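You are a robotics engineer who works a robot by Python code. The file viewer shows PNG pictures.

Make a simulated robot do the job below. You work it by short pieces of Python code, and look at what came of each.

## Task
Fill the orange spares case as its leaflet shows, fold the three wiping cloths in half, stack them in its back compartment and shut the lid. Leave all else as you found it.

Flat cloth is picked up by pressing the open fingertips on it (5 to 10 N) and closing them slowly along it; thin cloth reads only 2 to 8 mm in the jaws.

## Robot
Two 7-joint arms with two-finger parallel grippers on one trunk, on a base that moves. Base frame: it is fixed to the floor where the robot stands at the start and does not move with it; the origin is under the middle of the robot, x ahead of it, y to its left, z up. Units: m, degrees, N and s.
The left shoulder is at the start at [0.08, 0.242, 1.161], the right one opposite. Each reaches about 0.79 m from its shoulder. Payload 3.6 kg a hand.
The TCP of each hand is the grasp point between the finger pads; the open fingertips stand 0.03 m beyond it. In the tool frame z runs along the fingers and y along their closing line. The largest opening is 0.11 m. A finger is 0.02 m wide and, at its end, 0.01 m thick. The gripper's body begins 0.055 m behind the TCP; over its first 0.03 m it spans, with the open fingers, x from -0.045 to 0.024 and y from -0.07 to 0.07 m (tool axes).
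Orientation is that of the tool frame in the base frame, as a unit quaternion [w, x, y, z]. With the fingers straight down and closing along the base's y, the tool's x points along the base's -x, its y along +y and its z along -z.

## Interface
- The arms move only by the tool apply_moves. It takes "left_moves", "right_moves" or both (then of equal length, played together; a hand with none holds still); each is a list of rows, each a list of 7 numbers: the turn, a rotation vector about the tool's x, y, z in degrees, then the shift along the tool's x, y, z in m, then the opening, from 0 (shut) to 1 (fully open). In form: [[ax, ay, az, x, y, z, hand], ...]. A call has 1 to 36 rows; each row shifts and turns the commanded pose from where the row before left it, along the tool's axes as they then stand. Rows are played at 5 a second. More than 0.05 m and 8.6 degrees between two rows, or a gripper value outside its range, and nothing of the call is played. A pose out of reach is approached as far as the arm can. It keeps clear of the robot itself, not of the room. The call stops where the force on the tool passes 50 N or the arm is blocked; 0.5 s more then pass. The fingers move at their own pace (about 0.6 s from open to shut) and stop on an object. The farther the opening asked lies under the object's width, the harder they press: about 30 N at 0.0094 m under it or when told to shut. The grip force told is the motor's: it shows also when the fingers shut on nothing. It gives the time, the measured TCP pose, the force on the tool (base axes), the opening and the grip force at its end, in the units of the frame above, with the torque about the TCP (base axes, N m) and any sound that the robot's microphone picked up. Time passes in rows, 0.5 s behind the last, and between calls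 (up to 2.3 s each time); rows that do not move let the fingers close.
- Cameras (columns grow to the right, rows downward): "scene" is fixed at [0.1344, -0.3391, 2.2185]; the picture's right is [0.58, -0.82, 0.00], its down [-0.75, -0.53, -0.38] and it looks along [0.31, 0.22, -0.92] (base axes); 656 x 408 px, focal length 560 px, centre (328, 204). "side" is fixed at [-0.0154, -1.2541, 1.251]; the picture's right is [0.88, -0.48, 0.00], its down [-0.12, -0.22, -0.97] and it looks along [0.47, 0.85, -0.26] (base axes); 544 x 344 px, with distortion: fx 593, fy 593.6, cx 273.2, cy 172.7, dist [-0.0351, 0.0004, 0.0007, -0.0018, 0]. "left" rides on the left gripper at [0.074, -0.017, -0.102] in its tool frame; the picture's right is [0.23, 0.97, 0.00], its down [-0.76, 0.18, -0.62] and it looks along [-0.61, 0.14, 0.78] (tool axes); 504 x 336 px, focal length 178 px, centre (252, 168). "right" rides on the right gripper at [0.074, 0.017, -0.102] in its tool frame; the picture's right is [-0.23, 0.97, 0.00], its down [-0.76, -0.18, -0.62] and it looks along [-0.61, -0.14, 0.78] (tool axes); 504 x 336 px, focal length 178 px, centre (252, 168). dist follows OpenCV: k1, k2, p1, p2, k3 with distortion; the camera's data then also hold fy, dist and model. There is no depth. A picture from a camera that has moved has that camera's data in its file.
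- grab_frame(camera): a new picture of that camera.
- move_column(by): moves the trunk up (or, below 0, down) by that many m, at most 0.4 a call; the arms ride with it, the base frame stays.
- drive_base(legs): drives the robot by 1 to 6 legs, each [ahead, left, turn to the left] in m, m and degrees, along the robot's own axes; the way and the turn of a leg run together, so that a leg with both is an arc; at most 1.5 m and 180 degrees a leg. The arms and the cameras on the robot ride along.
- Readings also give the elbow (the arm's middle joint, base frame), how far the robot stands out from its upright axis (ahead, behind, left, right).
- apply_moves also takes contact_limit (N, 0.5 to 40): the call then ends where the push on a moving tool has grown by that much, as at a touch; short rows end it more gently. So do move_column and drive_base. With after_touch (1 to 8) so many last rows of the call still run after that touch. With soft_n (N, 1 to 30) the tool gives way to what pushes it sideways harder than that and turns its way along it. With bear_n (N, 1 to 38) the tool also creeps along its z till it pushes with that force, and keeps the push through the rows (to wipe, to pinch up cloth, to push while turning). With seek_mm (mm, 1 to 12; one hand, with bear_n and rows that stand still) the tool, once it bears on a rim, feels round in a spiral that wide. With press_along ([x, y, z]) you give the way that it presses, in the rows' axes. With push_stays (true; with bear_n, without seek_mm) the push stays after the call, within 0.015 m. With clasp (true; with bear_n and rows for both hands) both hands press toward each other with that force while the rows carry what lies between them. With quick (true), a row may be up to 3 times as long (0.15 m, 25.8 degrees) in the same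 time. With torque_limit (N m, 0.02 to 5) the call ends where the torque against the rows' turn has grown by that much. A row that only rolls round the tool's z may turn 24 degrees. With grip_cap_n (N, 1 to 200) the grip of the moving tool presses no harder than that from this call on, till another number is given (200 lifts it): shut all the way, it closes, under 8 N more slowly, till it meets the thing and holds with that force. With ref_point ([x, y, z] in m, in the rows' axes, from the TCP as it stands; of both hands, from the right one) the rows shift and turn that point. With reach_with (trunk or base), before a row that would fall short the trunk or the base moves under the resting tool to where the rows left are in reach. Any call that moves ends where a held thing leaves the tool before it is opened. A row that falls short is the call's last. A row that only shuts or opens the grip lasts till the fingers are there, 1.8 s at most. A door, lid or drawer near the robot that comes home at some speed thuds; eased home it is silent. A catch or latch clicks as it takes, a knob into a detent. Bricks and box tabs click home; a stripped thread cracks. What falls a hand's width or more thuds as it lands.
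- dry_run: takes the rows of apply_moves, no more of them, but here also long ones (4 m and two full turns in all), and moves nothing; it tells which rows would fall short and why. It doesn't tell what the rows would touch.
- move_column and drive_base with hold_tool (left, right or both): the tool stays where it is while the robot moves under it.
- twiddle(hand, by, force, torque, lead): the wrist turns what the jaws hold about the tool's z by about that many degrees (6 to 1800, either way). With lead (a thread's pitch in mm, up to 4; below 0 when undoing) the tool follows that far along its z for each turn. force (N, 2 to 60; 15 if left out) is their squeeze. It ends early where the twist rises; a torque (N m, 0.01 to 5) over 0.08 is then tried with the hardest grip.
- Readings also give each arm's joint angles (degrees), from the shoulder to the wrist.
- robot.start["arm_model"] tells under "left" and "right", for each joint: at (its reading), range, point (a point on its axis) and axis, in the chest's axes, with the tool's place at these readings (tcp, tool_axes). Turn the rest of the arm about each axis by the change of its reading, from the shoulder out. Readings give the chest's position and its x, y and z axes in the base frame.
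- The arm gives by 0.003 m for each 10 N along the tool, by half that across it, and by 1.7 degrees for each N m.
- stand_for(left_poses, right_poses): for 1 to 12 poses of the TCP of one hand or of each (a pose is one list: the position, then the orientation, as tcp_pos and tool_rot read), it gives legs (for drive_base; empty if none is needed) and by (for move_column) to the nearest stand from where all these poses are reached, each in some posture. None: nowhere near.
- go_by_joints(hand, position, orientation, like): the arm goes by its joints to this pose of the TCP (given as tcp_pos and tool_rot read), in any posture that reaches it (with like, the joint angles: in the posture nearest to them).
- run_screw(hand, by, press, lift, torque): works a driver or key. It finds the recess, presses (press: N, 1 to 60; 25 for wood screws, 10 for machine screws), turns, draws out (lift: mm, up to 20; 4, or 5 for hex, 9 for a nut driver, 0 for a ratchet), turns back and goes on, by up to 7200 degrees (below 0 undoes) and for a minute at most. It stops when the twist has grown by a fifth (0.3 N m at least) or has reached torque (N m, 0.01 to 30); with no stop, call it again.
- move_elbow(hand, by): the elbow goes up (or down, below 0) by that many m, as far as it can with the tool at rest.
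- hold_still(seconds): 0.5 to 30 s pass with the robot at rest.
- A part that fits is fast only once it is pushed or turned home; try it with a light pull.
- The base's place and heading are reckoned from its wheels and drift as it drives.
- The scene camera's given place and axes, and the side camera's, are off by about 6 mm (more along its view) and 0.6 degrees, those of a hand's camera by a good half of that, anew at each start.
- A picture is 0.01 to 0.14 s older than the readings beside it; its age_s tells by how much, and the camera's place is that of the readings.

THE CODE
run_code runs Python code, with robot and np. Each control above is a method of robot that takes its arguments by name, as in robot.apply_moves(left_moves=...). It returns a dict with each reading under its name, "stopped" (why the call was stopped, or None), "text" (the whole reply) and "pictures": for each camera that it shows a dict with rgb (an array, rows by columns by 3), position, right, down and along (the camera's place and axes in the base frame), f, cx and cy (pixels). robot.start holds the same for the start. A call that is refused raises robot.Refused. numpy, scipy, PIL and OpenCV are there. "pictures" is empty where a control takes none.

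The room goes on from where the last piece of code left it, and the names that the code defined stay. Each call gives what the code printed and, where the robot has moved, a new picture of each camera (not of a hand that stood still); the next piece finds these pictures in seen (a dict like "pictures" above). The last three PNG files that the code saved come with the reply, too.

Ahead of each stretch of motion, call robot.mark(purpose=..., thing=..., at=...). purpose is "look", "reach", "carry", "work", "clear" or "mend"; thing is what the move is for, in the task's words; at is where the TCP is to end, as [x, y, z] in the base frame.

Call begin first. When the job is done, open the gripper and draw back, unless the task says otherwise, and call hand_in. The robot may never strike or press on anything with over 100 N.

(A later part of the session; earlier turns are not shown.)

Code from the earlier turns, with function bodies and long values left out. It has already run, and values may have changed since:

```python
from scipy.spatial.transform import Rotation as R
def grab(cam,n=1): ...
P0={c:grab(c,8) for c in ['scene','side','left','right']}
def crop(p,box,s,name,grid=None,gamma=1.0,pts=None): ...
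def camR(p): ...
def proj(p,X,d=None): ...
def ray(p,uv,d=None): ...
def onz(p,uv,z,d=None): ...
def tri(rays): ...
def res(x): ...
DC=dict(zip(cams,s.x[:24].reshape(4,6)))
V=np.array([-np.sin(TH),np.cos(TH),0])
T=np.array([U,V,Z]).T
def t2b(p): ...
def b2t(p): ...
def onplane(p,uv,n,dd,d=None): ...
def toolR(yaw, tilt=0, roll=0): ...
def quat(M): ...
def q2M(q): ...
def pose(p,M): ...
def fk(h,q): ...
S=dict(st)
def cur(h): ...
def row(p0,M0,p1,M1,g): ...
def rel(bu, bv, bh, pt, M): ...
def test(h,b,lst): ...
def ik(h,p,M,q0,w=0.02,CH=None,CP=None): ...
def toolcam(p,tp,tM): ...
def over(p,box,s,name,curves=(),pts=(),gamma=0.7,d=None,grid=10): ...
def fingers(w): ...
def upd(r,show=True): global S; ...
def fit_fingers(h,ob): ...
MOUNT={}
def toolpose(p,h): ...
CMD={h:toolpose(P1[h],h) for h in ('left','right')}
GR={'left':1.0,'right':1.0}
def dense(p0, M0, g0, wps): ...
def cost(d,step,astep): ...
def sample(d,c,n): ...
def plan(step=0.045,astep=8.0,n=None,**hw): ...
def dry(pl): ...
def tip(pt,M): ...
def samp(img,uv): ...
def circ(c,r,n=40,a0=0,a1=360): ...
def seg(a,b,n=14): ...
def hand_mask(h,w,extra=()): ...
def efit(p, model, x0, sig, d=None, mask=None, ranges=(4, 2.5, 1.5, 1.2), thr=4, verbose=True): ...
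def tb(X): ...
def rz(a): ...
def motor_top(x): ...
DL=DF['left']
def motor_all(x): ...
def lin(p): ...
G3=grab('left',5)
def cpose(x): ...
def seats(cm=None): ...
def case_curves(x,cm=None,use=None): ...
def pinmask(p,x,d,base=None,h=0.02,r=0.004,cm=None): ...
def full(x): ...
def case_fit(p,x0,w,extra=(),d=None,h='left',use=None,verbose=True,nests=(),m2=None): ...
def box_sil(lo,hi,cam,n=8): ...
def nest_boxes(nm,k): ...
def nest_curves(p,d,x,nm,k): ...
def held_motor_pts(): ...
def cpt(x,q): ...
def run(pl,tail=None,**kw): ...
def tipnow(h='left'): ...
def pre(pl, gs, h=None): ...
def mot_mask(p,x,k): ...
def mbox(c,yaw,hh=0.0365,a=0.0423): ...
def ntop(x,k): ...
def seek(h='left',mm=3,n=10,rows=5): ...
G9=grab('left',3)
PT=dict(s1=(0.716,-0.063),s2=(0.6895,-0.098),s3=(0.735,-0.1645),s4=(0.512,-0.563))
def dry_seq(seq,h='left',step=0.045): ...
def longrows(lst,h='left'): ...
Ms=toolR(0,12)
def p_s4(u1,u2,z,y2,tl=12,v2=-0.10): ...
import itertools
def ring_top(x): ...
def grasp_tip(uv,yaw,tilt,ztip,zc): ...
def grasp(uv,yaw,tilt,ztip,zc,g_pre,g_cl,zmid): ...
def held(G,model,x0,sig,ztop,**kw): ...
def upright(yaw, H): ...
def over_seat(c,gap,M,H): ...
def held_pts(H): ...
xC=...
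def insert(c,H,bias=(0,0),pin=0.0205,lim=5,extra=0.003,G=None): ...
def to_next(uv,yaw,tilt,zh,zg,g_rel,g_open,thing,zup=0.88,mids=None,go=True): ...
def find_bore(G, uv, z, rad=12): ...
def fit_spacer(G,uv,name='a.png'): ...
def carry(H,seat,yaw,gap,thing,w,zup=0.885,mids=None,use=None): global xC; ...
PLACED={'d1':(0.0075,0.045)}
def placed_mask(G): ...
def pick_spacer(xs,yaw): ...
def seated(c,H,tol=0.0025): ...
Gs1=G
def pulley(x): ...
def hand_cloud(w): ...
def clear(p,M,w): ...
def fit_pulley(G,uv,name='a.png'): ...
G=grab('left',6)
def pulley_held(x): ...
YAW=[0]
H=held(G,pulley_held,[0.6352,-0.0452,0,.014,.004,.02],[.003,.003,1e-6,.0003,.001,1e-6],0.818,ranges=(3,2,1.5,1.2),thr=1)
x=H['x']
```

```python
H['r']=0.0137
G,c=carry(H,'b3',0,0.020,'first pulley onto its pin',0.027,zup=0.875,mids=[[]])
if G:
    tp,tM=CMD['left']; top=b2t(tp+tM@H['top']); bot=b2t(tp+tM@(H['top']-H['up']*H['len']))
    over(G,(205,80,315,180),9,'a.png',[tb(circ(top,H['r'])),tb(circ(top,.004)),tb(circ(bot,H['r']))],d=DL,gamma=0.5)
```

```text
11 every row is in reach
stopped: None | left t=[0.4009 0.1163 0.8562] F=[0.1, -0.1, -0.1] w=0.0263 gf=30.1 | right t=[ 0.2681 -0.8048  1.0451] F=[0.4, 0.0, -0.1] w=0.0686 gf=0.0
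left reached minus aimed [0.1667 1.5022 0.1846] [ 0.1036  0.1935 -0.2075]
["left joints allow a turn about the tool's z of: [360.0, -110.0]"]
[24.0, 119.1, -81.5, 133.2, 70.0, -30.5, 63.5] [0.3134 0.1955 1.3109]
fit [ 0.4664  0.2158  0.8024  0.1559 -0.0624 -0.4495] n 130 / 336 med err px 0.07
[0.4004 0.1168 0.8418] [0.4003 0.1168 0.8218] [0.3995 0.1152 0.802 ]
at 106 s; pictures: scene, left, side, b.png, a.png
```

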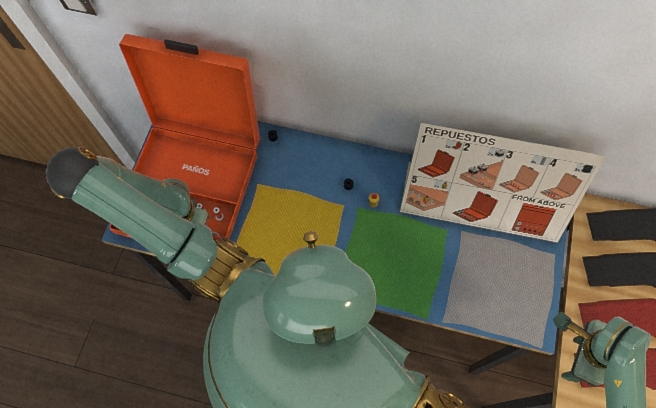

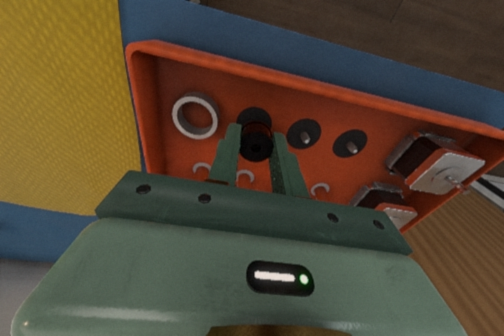

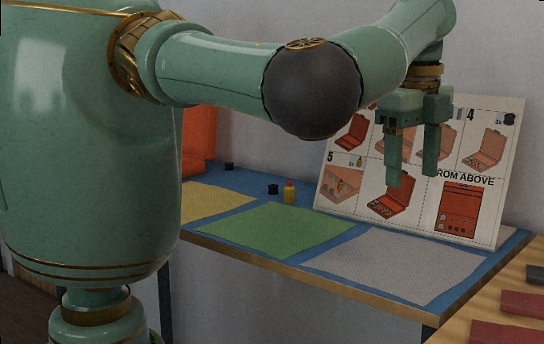

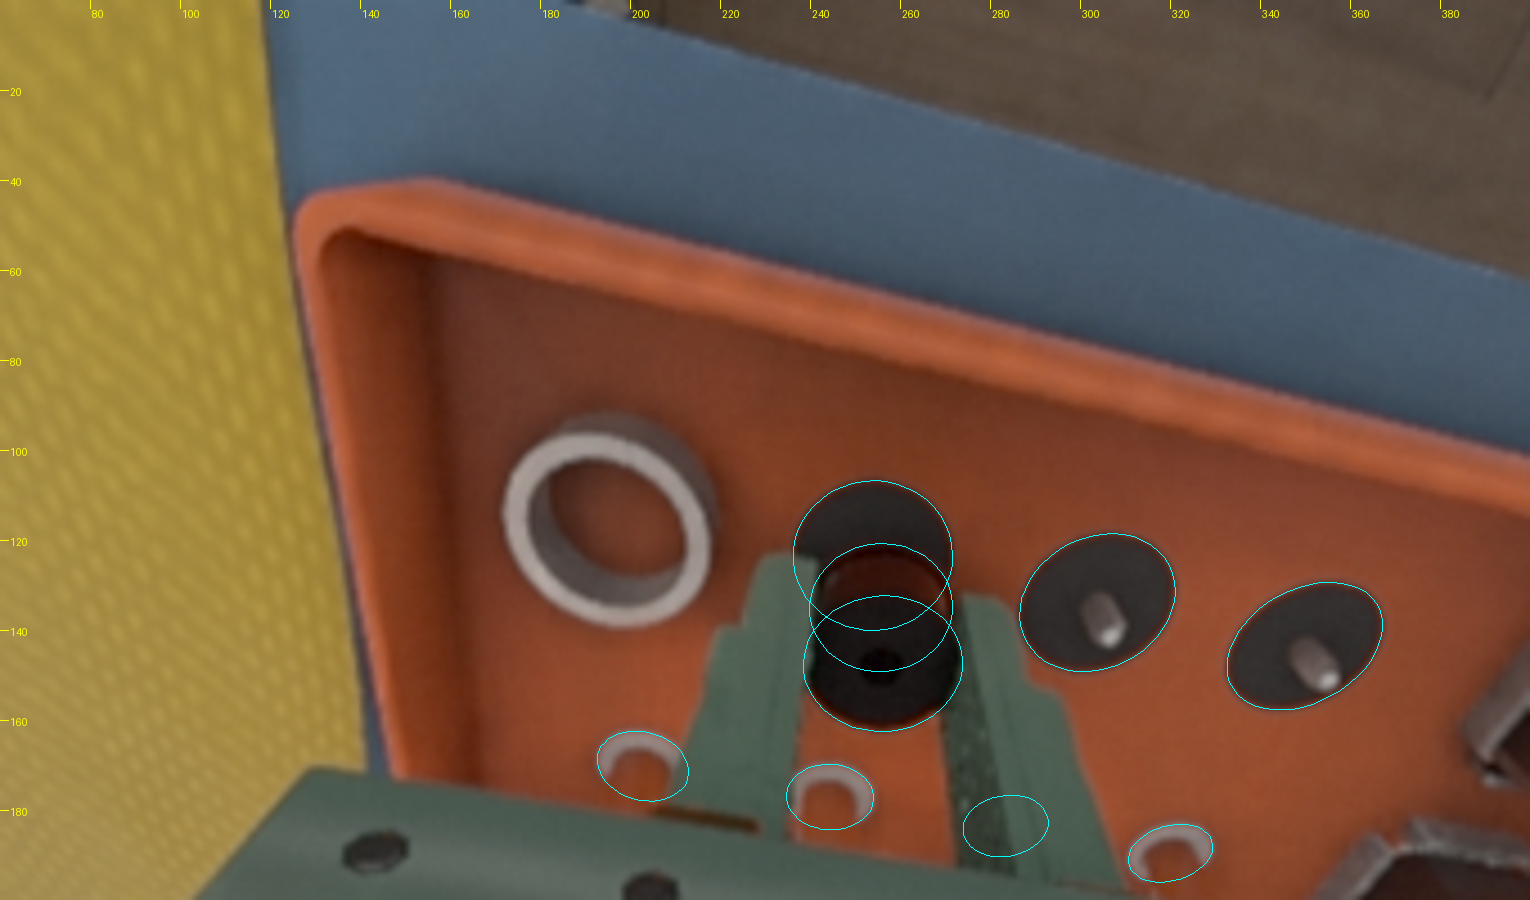

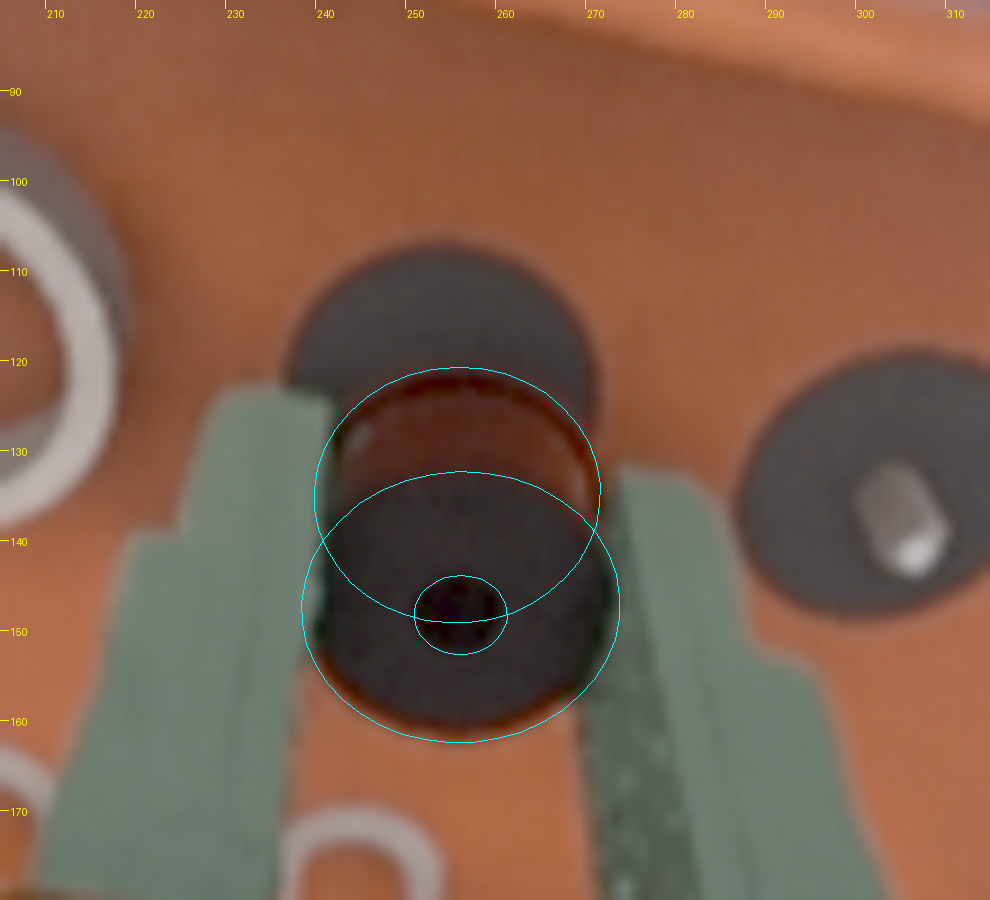

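```python
Gb3=G; xb3=xC.copy()
G=insert(c,H,bias=(-0.0001,0.0001),pin=0.0115)
if seated(c,H):
    PLACED['b3']=(0.014,0.02)
    G=to_next(PT['pC'],0,0,0.836,0.803,0.32,0.42,'second pulley',zup=0.875,mids=[[(tip([0.52,-0.03,0.88],Ms),toolR(0,tl),None,0.1)] for tl in (0,12,25)])
    if G: xs=fit_pulley(G,PT['pC'],'b.png')
```

```text
stopped: stopped in row 6 (left hand): the force on the tool changed by as much as was asked; the commanded pose now lies on the row's line, as far along as the tool got | left t=[0.4004 0.1147 0.8372] F=[-0.4, 0.0, 1.3] w=0.0263 gf=30.1 | right t=[ 0.2681 -0.8048  1.0449] F=[0.3, 0.0, -0.3] w=0.0686 gf=0.1
["left joints allow a turn about the tool's z of: [360.0, -110.0]", "stopped in row 6 (left hand): the force on the tool changed by as much as was asked; the commanded pose now lies on the row's line, as far along as the tool got"]
bottom minus seat (mm) [0.2235 0.0871 0.8582] torque [ 0.0109  0.028  -0.01  ]
15 every row is in reach
stopped: None | left t=[ 0.6417 -0.2484  0.8669] F=[-0.2, 0.4, 0.3] w=0.0472 gf=0.0 | right t=[ 0.2684 -0.8048  1.0449] F=[0.4, 0.1, -0.5] w=0.0686 gf=0.1
left reached minus aimed [-0.5857 -0.9693  0.9   ] [-0.0847  0.4504  0.0167]
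["left joints allow a turn about the tool's z of: [290.0, -60.0]"]
[49.8, 31.4, -41.0, 93.0, 100.2, -135.2, 109.3] [ 0.4778 -0.0188  0.9961]
fit [ 0.6411 -0.2451  0.819   0.014   0.004   0.021 ] n 38 / 48 med err px 0.13
fit [ 0.6413 -0.245   0.819   0.0139  0.004   0.021 ] n 57 / 68 med err px 0.11
at 112 s; pictures: scene, left, side, a.png, b.png
```

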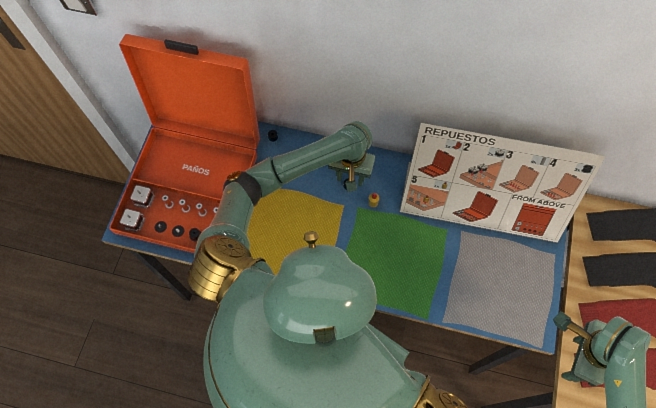

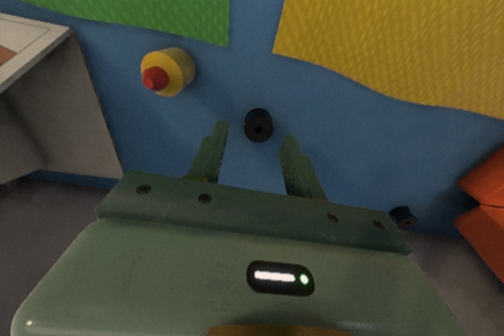

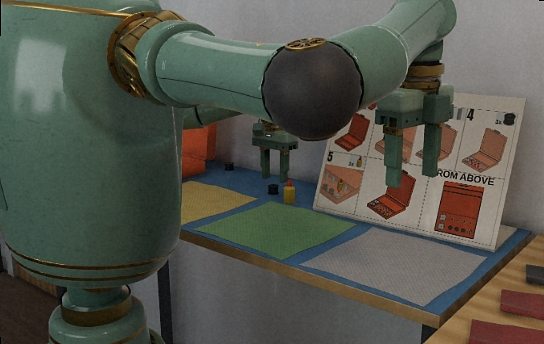

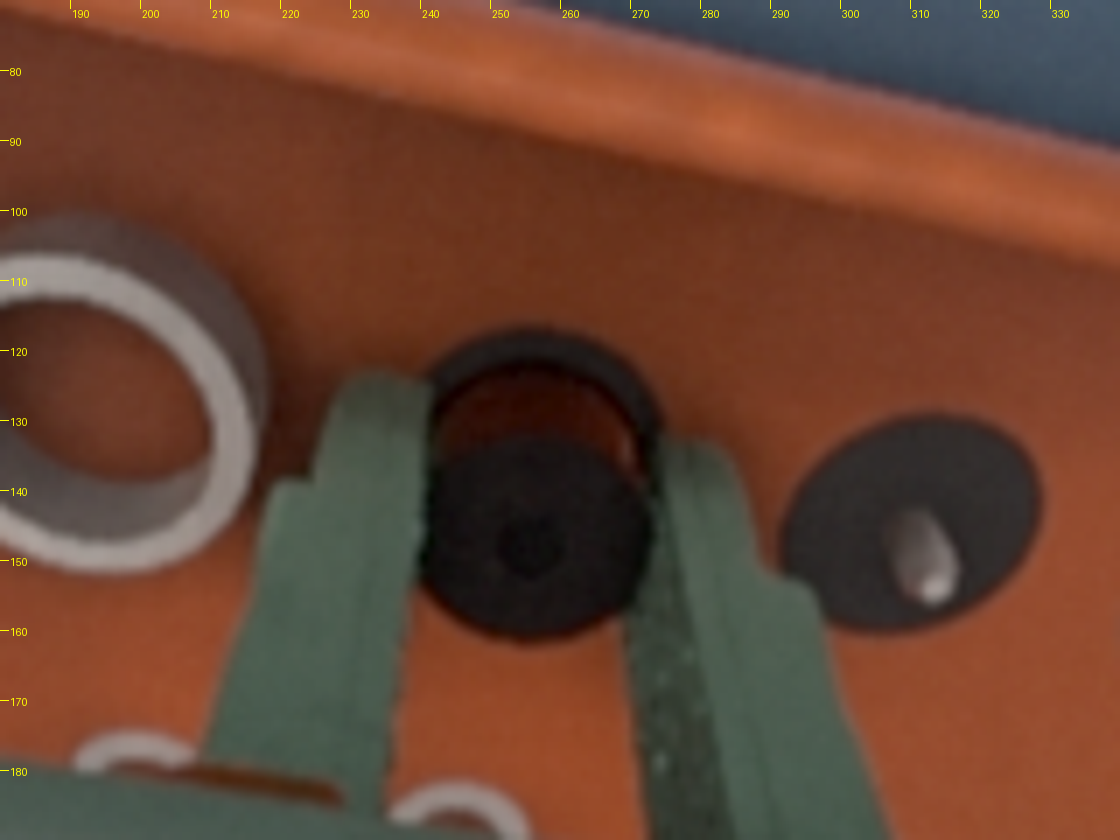

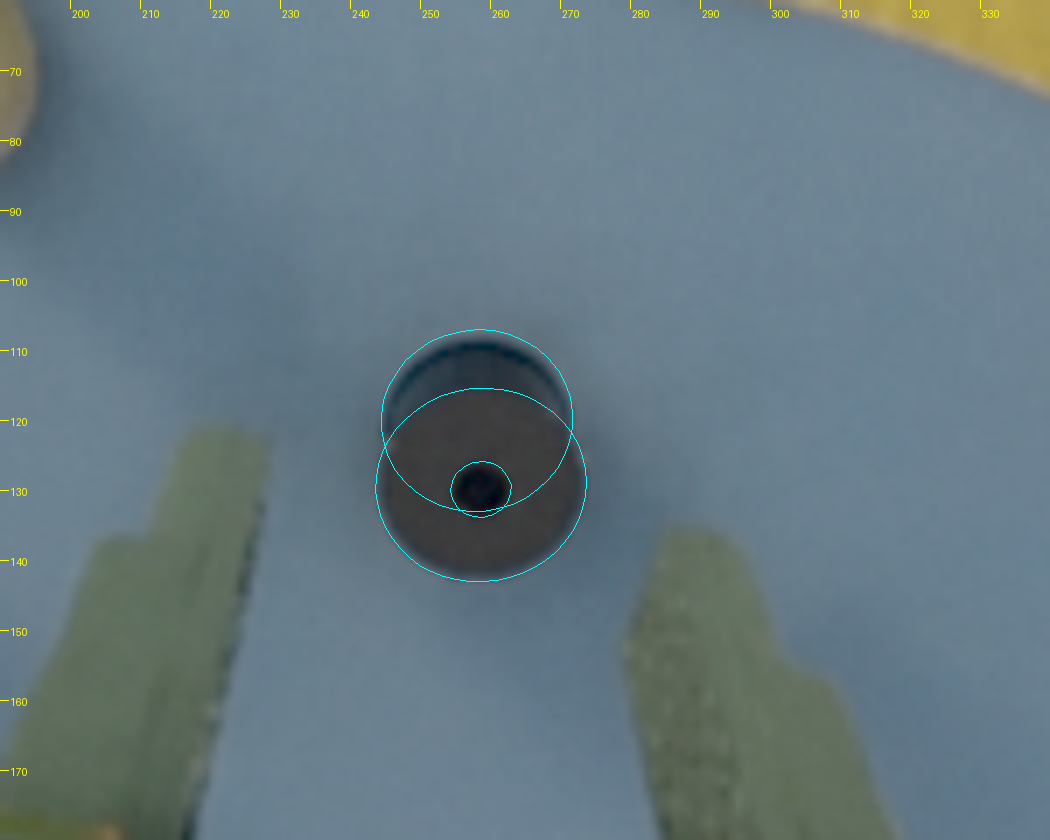

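```python
GpC=G
r=grasp((0.6418,-0.2448),0,0,0.8035,0.81,0.35,0.1,0.824)
assert 0.024<S['left_grip_width']<0.029
G=grab('left',6); CMD['left']=toolpose(G,'left')
H=held(G,pulley_held,[0.6418,-0.245,0,.0138,.004,.02],[.003,.003,1e-6,.0003,.001,1e-6],0.818,ranges=(3,2,1.5,1.2),thr=0.5); H['len']=0.020; H['r']=0.0137
print(H)
G,c=carry(H,'b2',0,0.020,'second pulley onto its pin',0.027,zup=0.878)
if G:
    tp,tM=CMD['left']; top=b2t(tp+tM@H['top']); bot=b2t(tp+tM@(H['top']-H['up']*H['len']))
    over(G,(205,80,315,180),9,'a.png',[tb(circ(top,H['r'])),tb(circ(top,.004)),tb(circ(bot,H['r']))],d=DL,gamma=0.5)
```

```text
3 rows: every row is in reach
stopped: None | left t=[ 0.6413 -0.2445  0.8327] F=[0.2, -0.4, 0.1] w=0.0259 gf=29.6 | right t=[ 0.2684 -0.8049  1.0449] F=[0.5, 0.0, -0.2] w=0.0686 gf=0.1
left reached minus aimed [-0.5277  0.9523 -0.8   ] [-0.0067 -0.5841  0.0167]
["left joints allow a turn about the tool's z of: [270.0, -70.0]"]
fit [ 0.6413 -0.2446  0.818   0.0139  0.004   0.02  ] n 36 / 36 med err px 0.10
{'top': array([ 0.0003, -0.    ,  0.0137]), 'up': array([-0.0079, -0.0043, -1.    ]), 'x': array([ 0.6413, -0.2446,  0.818 ,  0.0139,  0.004 ,  0.02  ]), 'len': 0.02, 'r': 0.0137}
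15 every row is in reach
stopped: None | left t=[0.3999 0.1651 0.8588] F=[0.3, 0.0, -0.4] w=0.0259 gf=30.3 | right t=[ 0.2683 -0.8047  1.045 ] F=[0.5, -0.1, -0.1] w=0.0686 gf=0.0
left reached minus aimed [ 0.3683 -0.3858  3.1557] [ 0.2648  0.0842 -0.3211]
["left joints allow a turn about the tool's z of: [360.0, -130.0]"]
[22.2, 121.9, -84.9, 125.7, 85.2, -21.0, 39.5] [0.3109 0.1891 1.324 ]
fit [ 0.4666  0.2155  0.8026  0.1911  0.0132 -0.5098] n 92 / 336 med err px 0.07
[0.4002 0.1652 0.8438] [0.4002 0.1653 0.8238] [0.3996 0.1651 0.802 ]
at 117 s; pictures: scene, left, side, b.png, a.png
```

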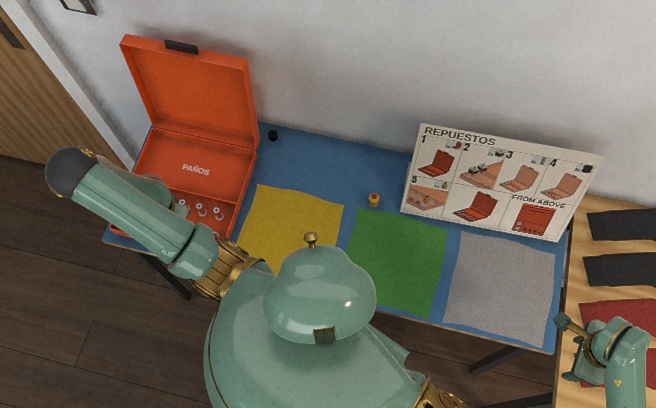

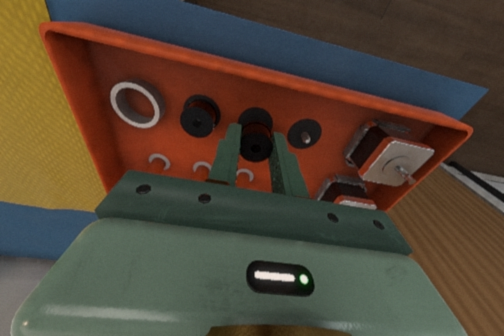

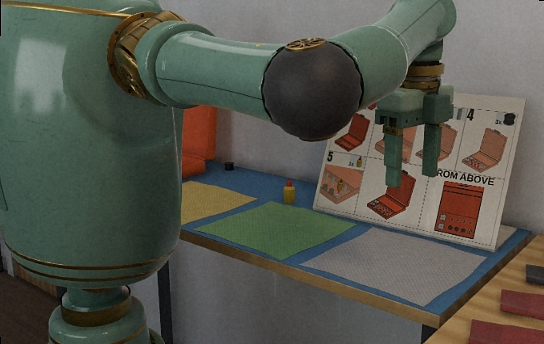

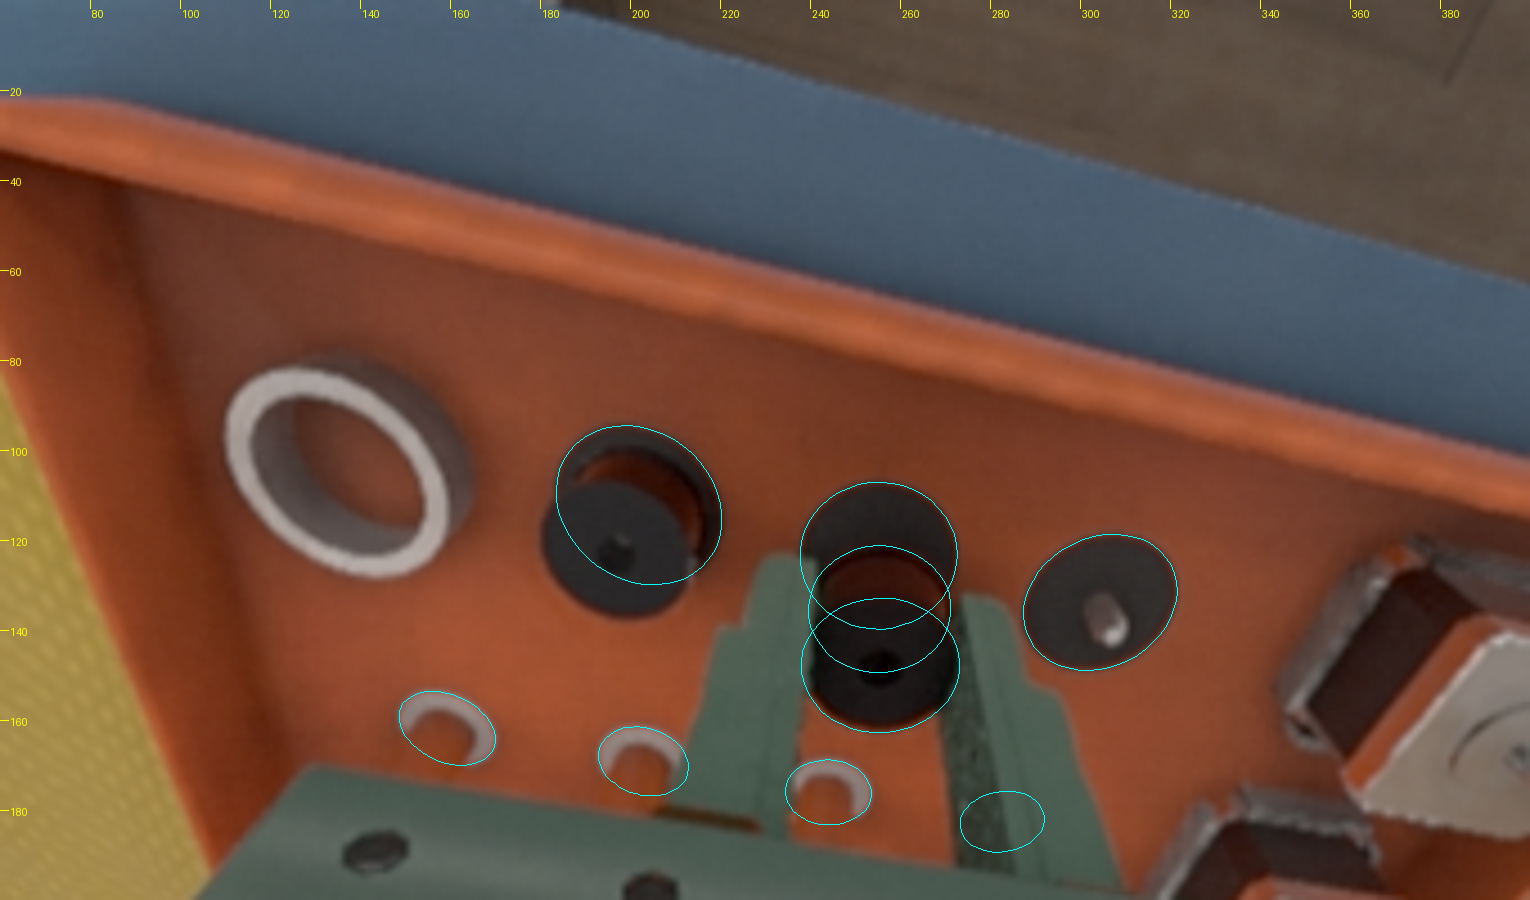

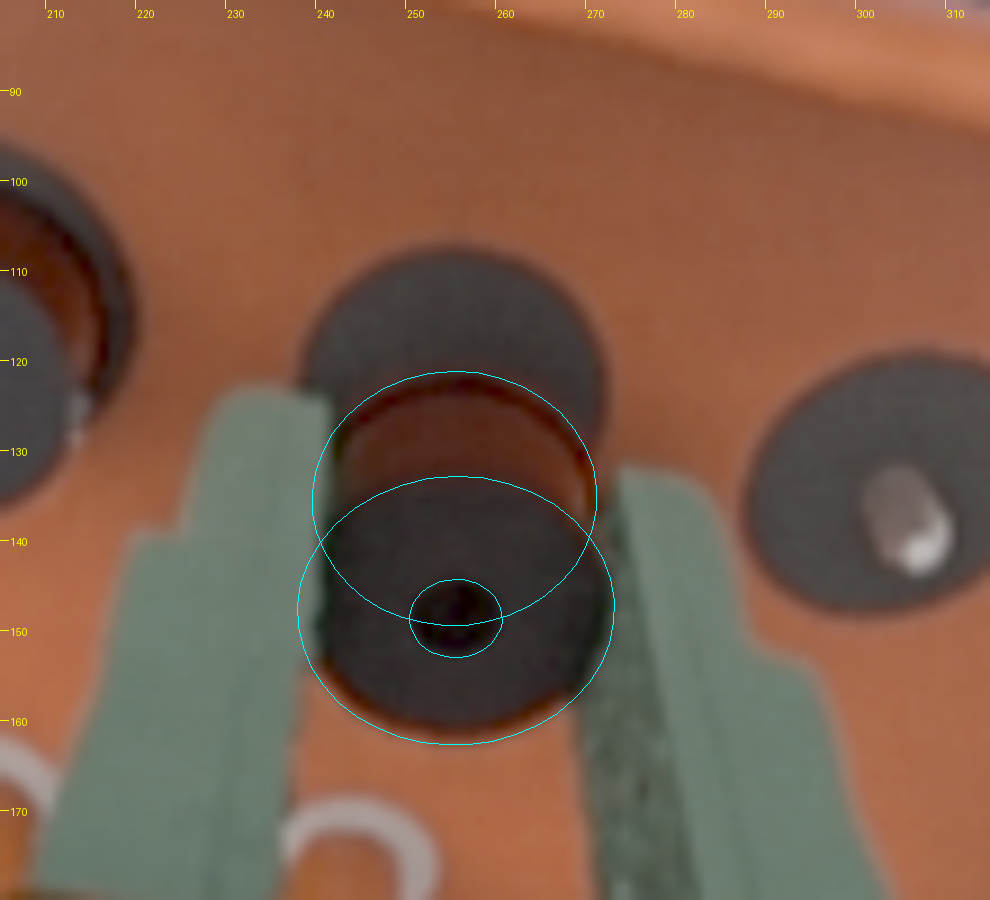

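```python
Gb2=G; xb2=xC.copy()
G=insert(c,H,bias=(0.0001,0.0),pin=0.0115)
print(seated(c,H)); PLACED['b2']=(0.014,0.02)
def vplane(p,uvs,d,sh=(0,0)):
    c_,v1=ray(p,uvs[0],d); _,v2=ray(p,uvs[1],d); c_=b2t(c_)[:2]+sh; v=(b2t(v1)[:2]/np.linalg.norm(v1[:2])+b2t(v2)[:2]/np.linalg.norm(v2[:2])); return c_,v/np.linalg.norm(v)
def x2(a,b): t=np.linalg.solve(np.c_[a[1],-b[1]],b[0]-a[0]); return a[0]+t[0]*a[1]
sc=vplane(P0['scene'],[(27.5,2),(111,114)],DC['scene']); sc2=vplane(P0['scene'],[(16,2),(103,119)],DC['scene'])
crop(P0['left'],(310,70,504,260),5,'b.png',grid=10,gamma=0.8)
crop(P0['side'],(80,100,150,340),5,'c.png',grid=10,gamma=0.8)
print(sc,sc2)
```

```text
stopped: stopped in row 6 (left hand): the force on the tool changed by as much as was asked; the commanded pose now lies on the row's line, as far along as the tool got | left t=[0.3993 0.1647 0.838 ] F=[-0.3, -0.1, 1.3] w=0.0259 gf=29.9 | right t=[ 0.268  -0.8047  1.0449] F=[0.4, 0.1, 0.1] w=0.0686 gf=0.2
["left joints allow a turn about the tool's z of: [360.0, -130.0]", "stopped in row 6 (left hand): the force on the tool changed by as much as was asked; the commanded pose now lies on the row's line, as far along as the tool got"]
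bottom minus seat (mm) [-0.0744 -0.0515  1.2955] torque [0.0627 0.0507 0.01  ]
True
(array([ 0.002 , -0.3622]), array([0.6241, 0.7813])) (array([ 0.002 , -0.3622]), array([0.6073, 0.7944]))
at 119 s; pictures: scene, left, side, a.png, b.png, c.png
```

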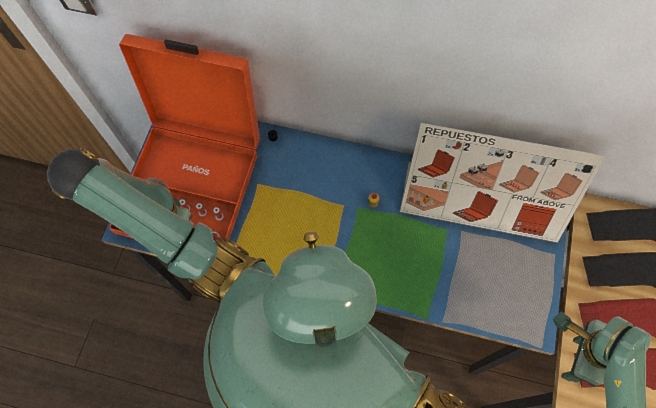

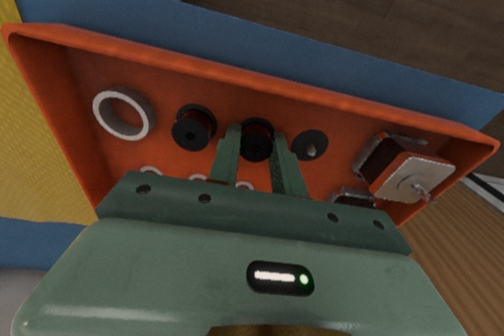

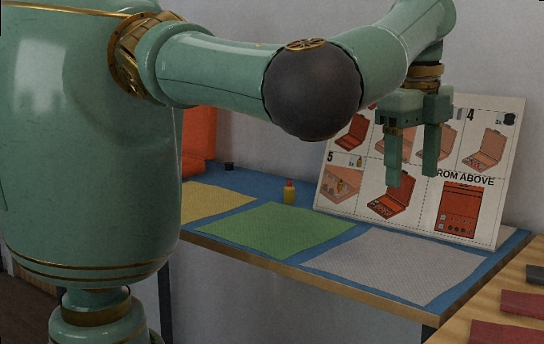

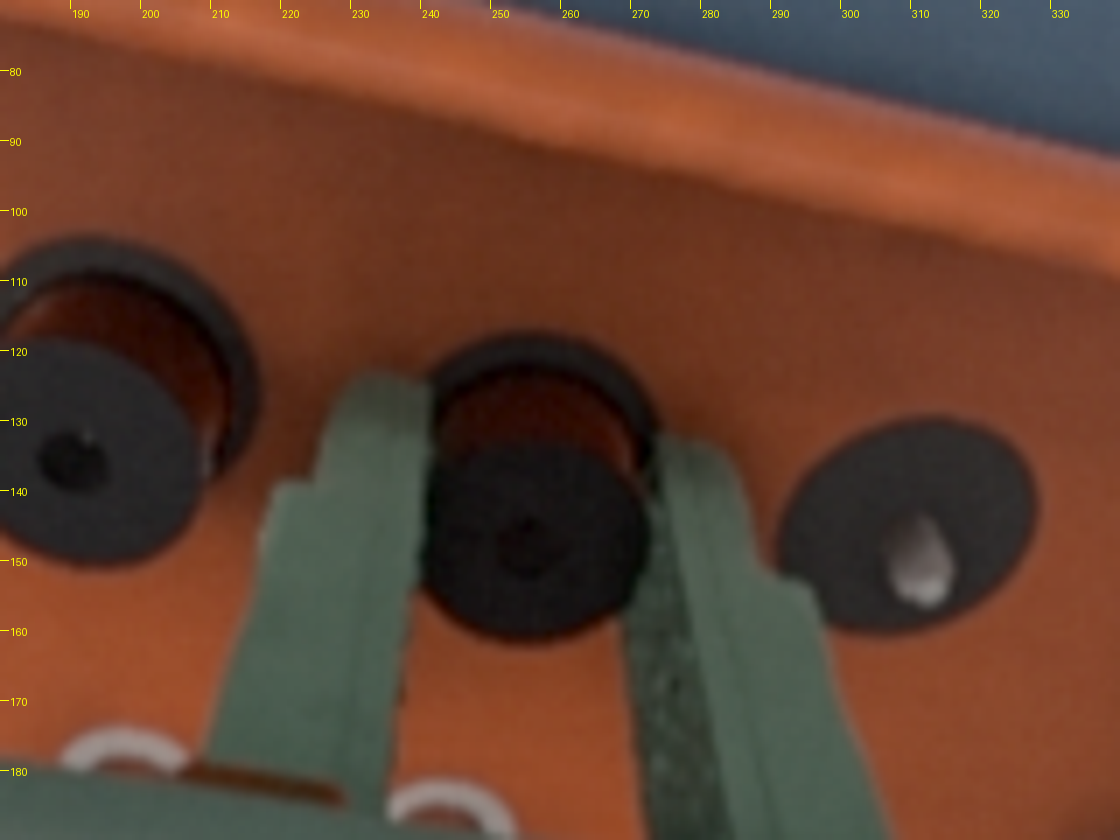

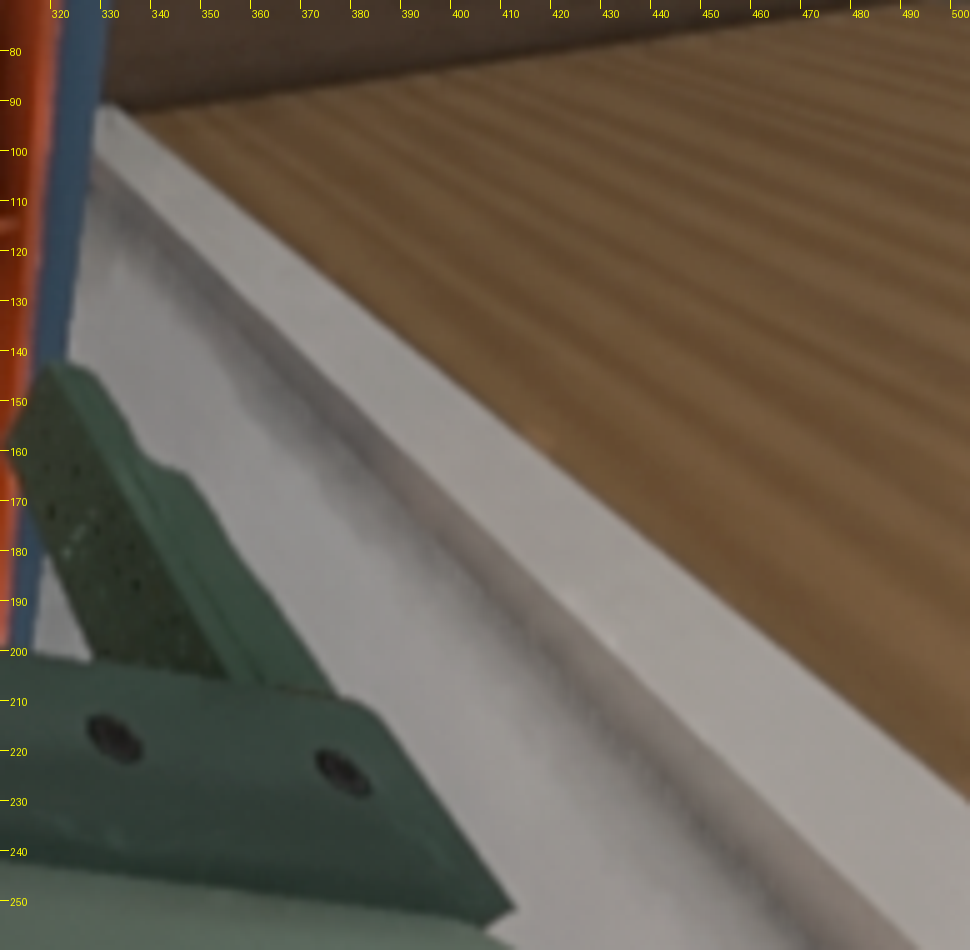

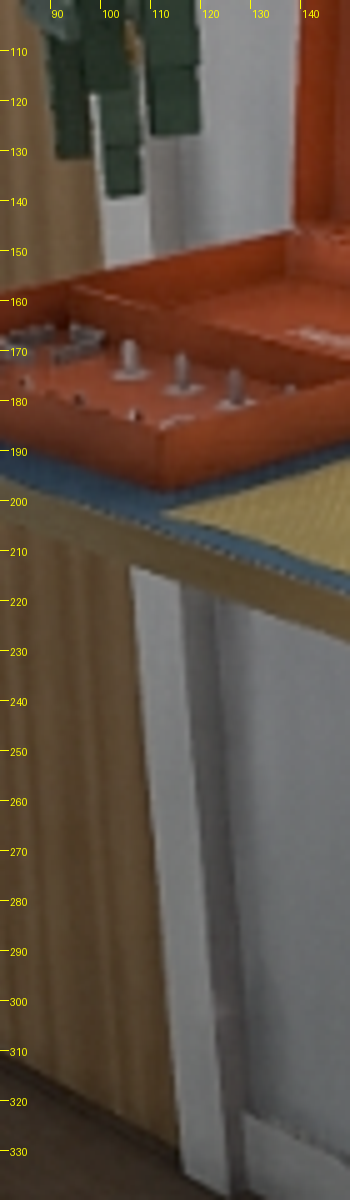

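```python
lf=vplane(P0['left'],[(400,180),(476,257)],DC['left']); lf2=vplane(P0['left'],[(400,170),(493,259)],DC['left'])
sd=vplane(P0['side'],[(123.5,225),(128.5,315)],DC['side']); sd2=vplane(P0['side'],[(116.5,225),(125,330)],DC['side'])
print('wall junction',x2(sc,lf),x2(sd,lf),'frame corner',x2(sc2,lf2),x2(sd2,lf2))
print('skirting foot',b2t(onz(P0['side'],(131,338),0,DC['side'])),'frame foot',b2t(onz(P0['side'],(126,339),0,DC['side'])))
def clear(p,M,w):
    X=((hand_cloud(w)+[0,0,0.002])@M.T+p)@T
    u0=0.670+0.12*(X[:,2]-0.833); du=np.maximum(np.maximum(u0-X[:,0],X[:,0]-(u0+0.04)),0); dv=np.maximum(0.028-X[:,1],0); dz=np.maximum(np.maximum(0.828-X[:,2],X[:,2]-1.155),0)
    d=np.sqrt(du**2+dv**2+dz**2)
    return d.min(),0.79-X[:,0].max(),X[:,2].min()-0.798,hand_cloud(w)[d.argmin()]
for tl in (20,25,30,35,40):
    out=[]
    for yw in (50,60,65,70,80,90):
        M=toolR(yw,tl); g=grasp_tip((0.737,0.001),yw,tl,0.802+0.01*np.sin(np.radians(tl)),0.808)
        cs=clear(tip(g,M),M,0.038); out.append('%d: %.0f/%.0f'%(yw,cs[0]*1000,cs[1]*1000))
    print(tl,out)
```

```text
wall junction [0.814  0.6543] [0.7839 0.6265] frame corner [0.7511 0.6177] [0.7516 0.6181]
skirting foot [0.7625 0.5985 0.    ] frame foot [0.7453 0.6077 0.    ]
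20 ['50: 0/2', '60: 0/-2', '65: 0/-3', '70: 0/-3', '80: 3/-3', '90: 12/-2']
25 ['50: 0/7', '60: 0/2', '65: 0/1', '70: 3/-1', '80: 11/-2', '90: 20/-2']
30 ['50: 0/12', '60: 2/7', '65: 6/4', '70: 11/2', '80: 20/-1', '90: 24/-2']
35 ['50: 1/18', '60: 9/11', '65: 14/8', '70: 17/5', '80: 21/1', '90: 24/-2']
40 ['50: 7/23', '60: 14/15', '65: 16/12', '70: 18/8', '80: 20/2', '90: 24/-2']
at 119 s; pictures: none, as the robot has not moved
```

```python
def path_clear(pl,h='left'):
    p,M=CMD[h]; out=[]
    for r_ in pl[0][h+'_moves']:
        p=p+M@np.array(r_[3:6]); M=M@R.from_rotvec(r_[:3],degrees=True).as_matrix(); out.append(clear(p,M,r_[6]*0.11)[:3])
    return (np.array(out).min(0)*1000).round(0)
MA=toolR(61,40); fA=np.array([np.cos(np.radians(61)),np.sin(np.radians(61)),0]); lA=np.array([-fA[1],fA[0],0])
gA=np.array([0.737,0.001,0.8095])+0.003*fA-0.0005*lA
print(clear(tip(gA,MA),MA,0.038))
zA=b2t(MA[:,2]); preA=gA-0.04*zA
t0=tipnow(); M0=CMD['left'][1]; GR['left']=0.32
pl=pre(plan(left=[(tip([t0[0],t0[1],0.875],M0),M0,0.32,0.025),(tip([0.55,-0.04,0.895],toolR(25,22)),toolR(25,22),None,0.08),(tip(gA-0.095*zA,MA),MA,0.38,0.03),(tip(preA,MA),MA,0.38)]),[0.32])
print(path_clear(pl)); e=pl[1]['left'][0]
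t=robot.dry_run(left_moves=pl[0]['left_moves']+[row(e,MA,tip(gA,MA),MA,0.36)])['text']; print(len(pl[0]['left_moves']),t)
Mb=toolR(0,40)
print(robot.dry_run(left_moves=pl[0]['left_moves']+[row(e,MA,tip([.55,-.04,.9],toolR(35,40)),toolR(35,40),0.3),row(tip([.55,-.04,.9],toolR(35,40)),toolR(35,40),tip([.40,.215,.89],Mb),Mb,0.3),row(tip([.40,.215,.89],Mb),Mb,tip([.40,.215,.81],Mb),Mb,0.3)])['text'])
```

```text
(np.float64(0.012063885170573718), np.float64(0.013031698106897194), np.float64(0.003540035016896592), array([-0.01 ,  0.029,  0.015]))
[24. 25.  7.]
16 every row is in reach
left hand would fall short: row 17, 18, 19 (row 17: joint 4, 7 at its end (1 is at the shoulder); short by 0.01 m and 1.0 degrees; another posture of the arm reaches the last pose; with reach_with the robot looks for a place from which the rows are in reach)
at 119 s; pictures: scene, side
```

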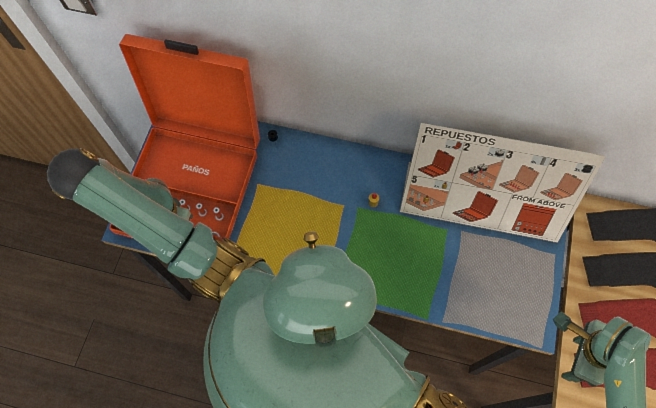

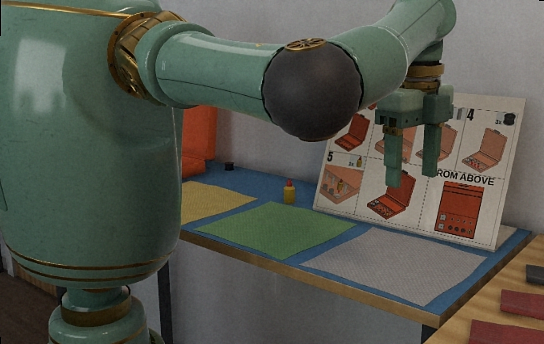

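```python
def chain(p,M,lst,g=0.3):
    rows=[]
    for q,N in lst: rows.append(row(p,M,tip(q,N),N,g)); p,M=tip(q,N),N
    return rows
for name,lst in [('a',[((.66,-.05,.89),toolR(45,40)),((.58,-.02,.89),toolR(0,30)),((.48,.14,.89),toolR(-15,35)),((.40,.215,.88),toolR(0,40)),((.40,.215,.81),toolR(0,40))]),
                 ('b',[((.66,-.05,.89),toolR(45,40)),((.58,-.02,.89),toolR(-10,40)),((.48,.14,.89),toolR(-25,40)),((.40,.215,.88),toolR(-15,40)),((.40,.215,.81),toolR(-15,40))]),
                 ('c',[((.66,-.05,.89),toolR(45,30)),((.55,.02,.89),toolR(10,15)),((.40,.215,.88),toolR(0,40)),((.40,.215,.81),toolR(0,40))])]:
    print(name,robot.dry_run(left_moves=pl[0]['left_moves']+chain(e,MA,lst))['text'][:200])
```

```text
a every row is in reach
b every row is in reach
c every row is in reach
at 119 s; pictures: scene, side
```

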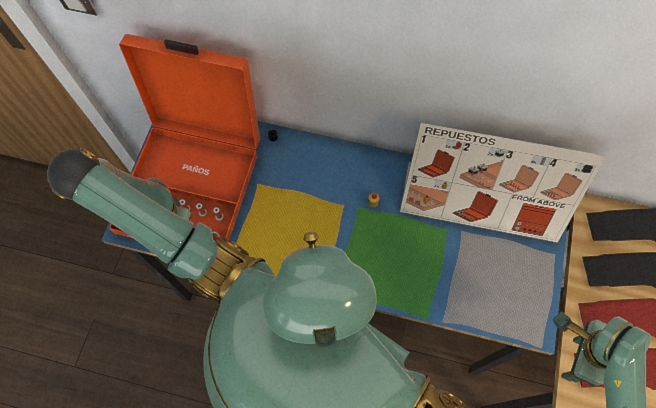

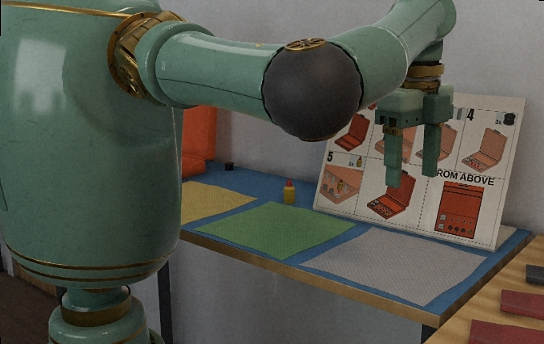

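```python
robot.mark(purpose='reach',thing='third pulley',at=list(tip(gA,MA)))
r=run(pl); print(S['left_joint angles'],b2t(S['left_elbow']))
G=grab('left',6); CMD['left']=toolpose(G,'left')
x=efit(lin(G),lambda x:pulley(x)[:1],[0.7375,0.0015,0.818,.0139,.004,.02],[.004,.004,1e-6,1e-6,1e-6,1e-6],DL,ranges=(4,3,2),thr=0.5)
x=efit(lin(G),pulley,x,[.003,.003,1e-6,.0005,.0005,1e-6],DL,ranges=(2.5,1.5,1.2),thr=0.5)
over(G,(190,60,340,190),7,'a.png',[k for k,_ in pulley(x)]+[tb(circ([x[0],x[1],0.798],x[3]))],d=DL,gamma=0.5)
```

```text
stopped: None | left t=[ 0.718  -0.0347  0.8644] F=[0.6, 0.2, -0.4] w=0.0409 gf=0.1 | right t=[ 0.2683 -0.8047  1.045 ] F=[0.4, 0.0, -0.4] w=0.0686 gf=0.0
left reached minus aimed [0.966  1.2716 1.2769] [ 0.0273 -0.0204 -0.0718]
["left joints allow a turn about the tool's z of: [330.0, -110.0]"]
[47.5, 49.6, -49.2, 91.8, 69.7, -130.7, 156.1] [0.4621 0.0699 1.0299]
fit [0.7373 0.0058 0.818  0.0139 0.004  0.02  ] n 39 / 48 med err px 0.69
fit [0.7381 0.0075 0.818  0.014  0.0039 0.02  ] n 52 / 68 med err px 0.16
at 123 s; pictures: scene, left, side, a.png
```

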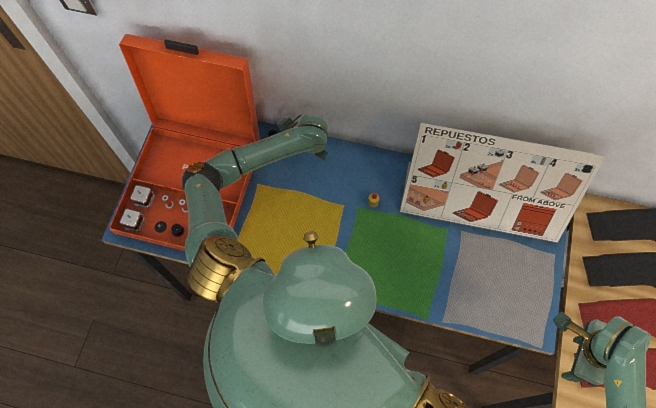

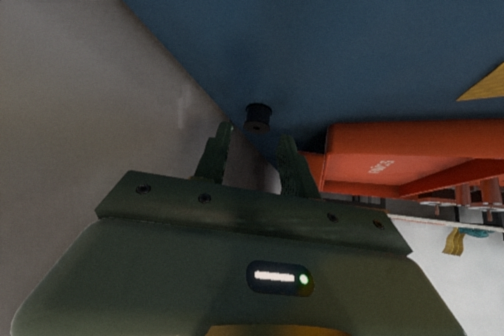

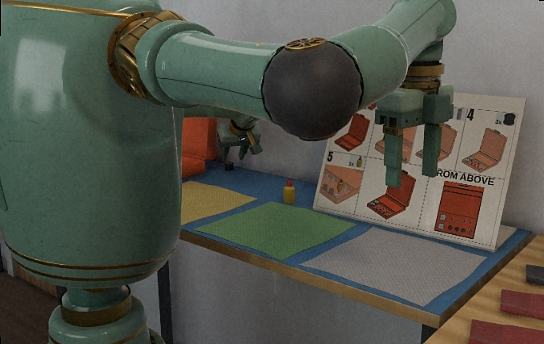

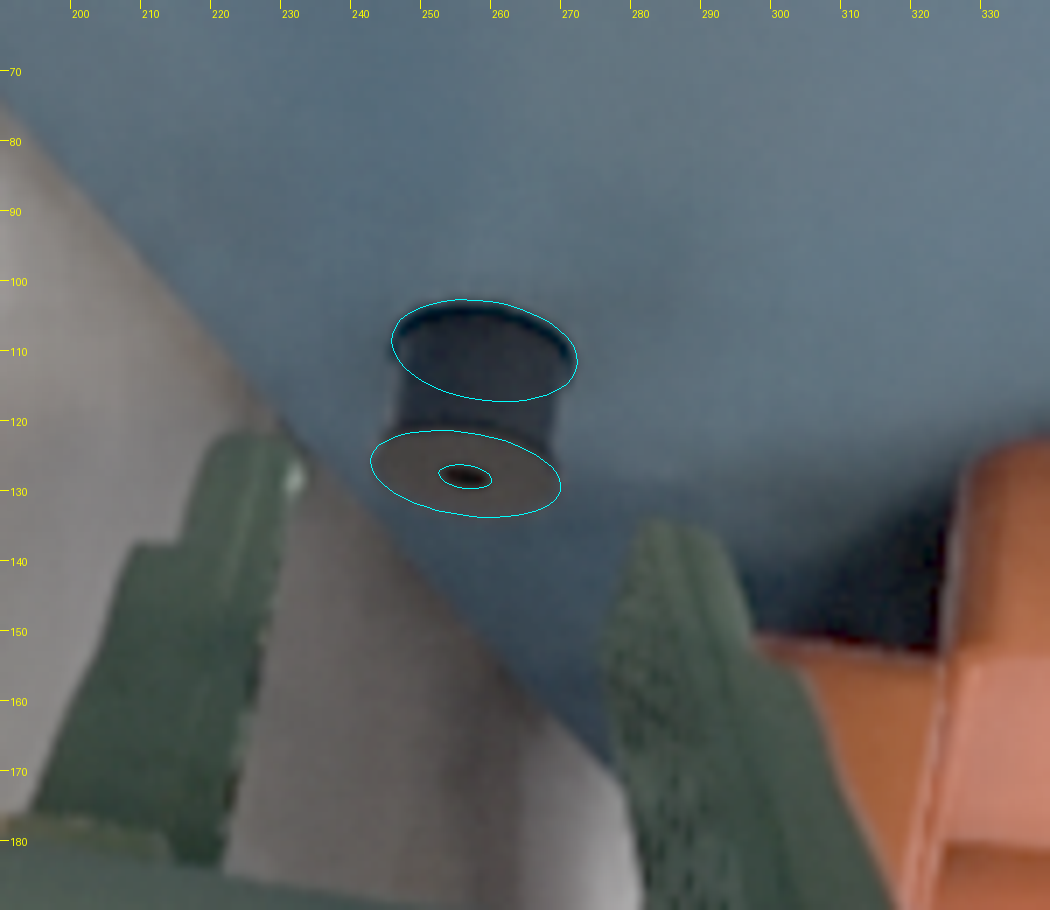

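```python
GpA=G
gA=np.array([0.7373,0.0055,0.8105])+0.002*fA-0.0003*lA
pl=plan(step=0.005,left=[(tip(gA,MA),MA,0.35)])
r=run(pl,contact_limit=4)
G=grab('left',6); CMD['left']=toolpose(G,'left'); print(tipnow())
x=efit(lin(G),pulley,[0.7373,0.0055,0.819,.0139,.004,.02],[.004,.004,1e-6,.0005,.0005,1e-6],DL,mask=hand_mask('left',0.039),ranges=(3,2.5,1.5,1.2),thr=0.5)
over(G,(190,70,340,190),7,'a.png',[k for k,_ in pulley(x)]+[tb(circ([x[0],x[1],x[2]-0.02],x[3]))],d=DL,gamma=0.5)
print(b2t(tri([ray(G,proj(G,t2b(x[:3]),DL)[0],DL),ray(GpA,proj(GpA,t2b([0.7381,0.0075,0.818]),DL)[0],DL)])))
```

```text
stopped: None | left t=[ 0.7285 -0.0098  0.8349] F=[0.5, 0.0, -0.3] w=0.038 gf=0.1 | right t=[ 0.2684 -0.8048  1.0449] F=[0.4, 0.0, 0.0] w=0.0686 gf=0.1
left reached minus aimed [-0.6795 -0.0372  1.4187] [ 0.1083  0.0505 -0.0423]
["left joints allow a turn about the tool's z of: [330.0, -120.0]"]
[0.7381 0.0075 0.8109]
fit [0.7374 0.0056 0.819  0.0141 0.0038 0.02  ] n 46 / 68 med err px 0.20
[0.7372 0.0051 0.8192]
at 126 s; pictures: scene, left, side, a.png
```

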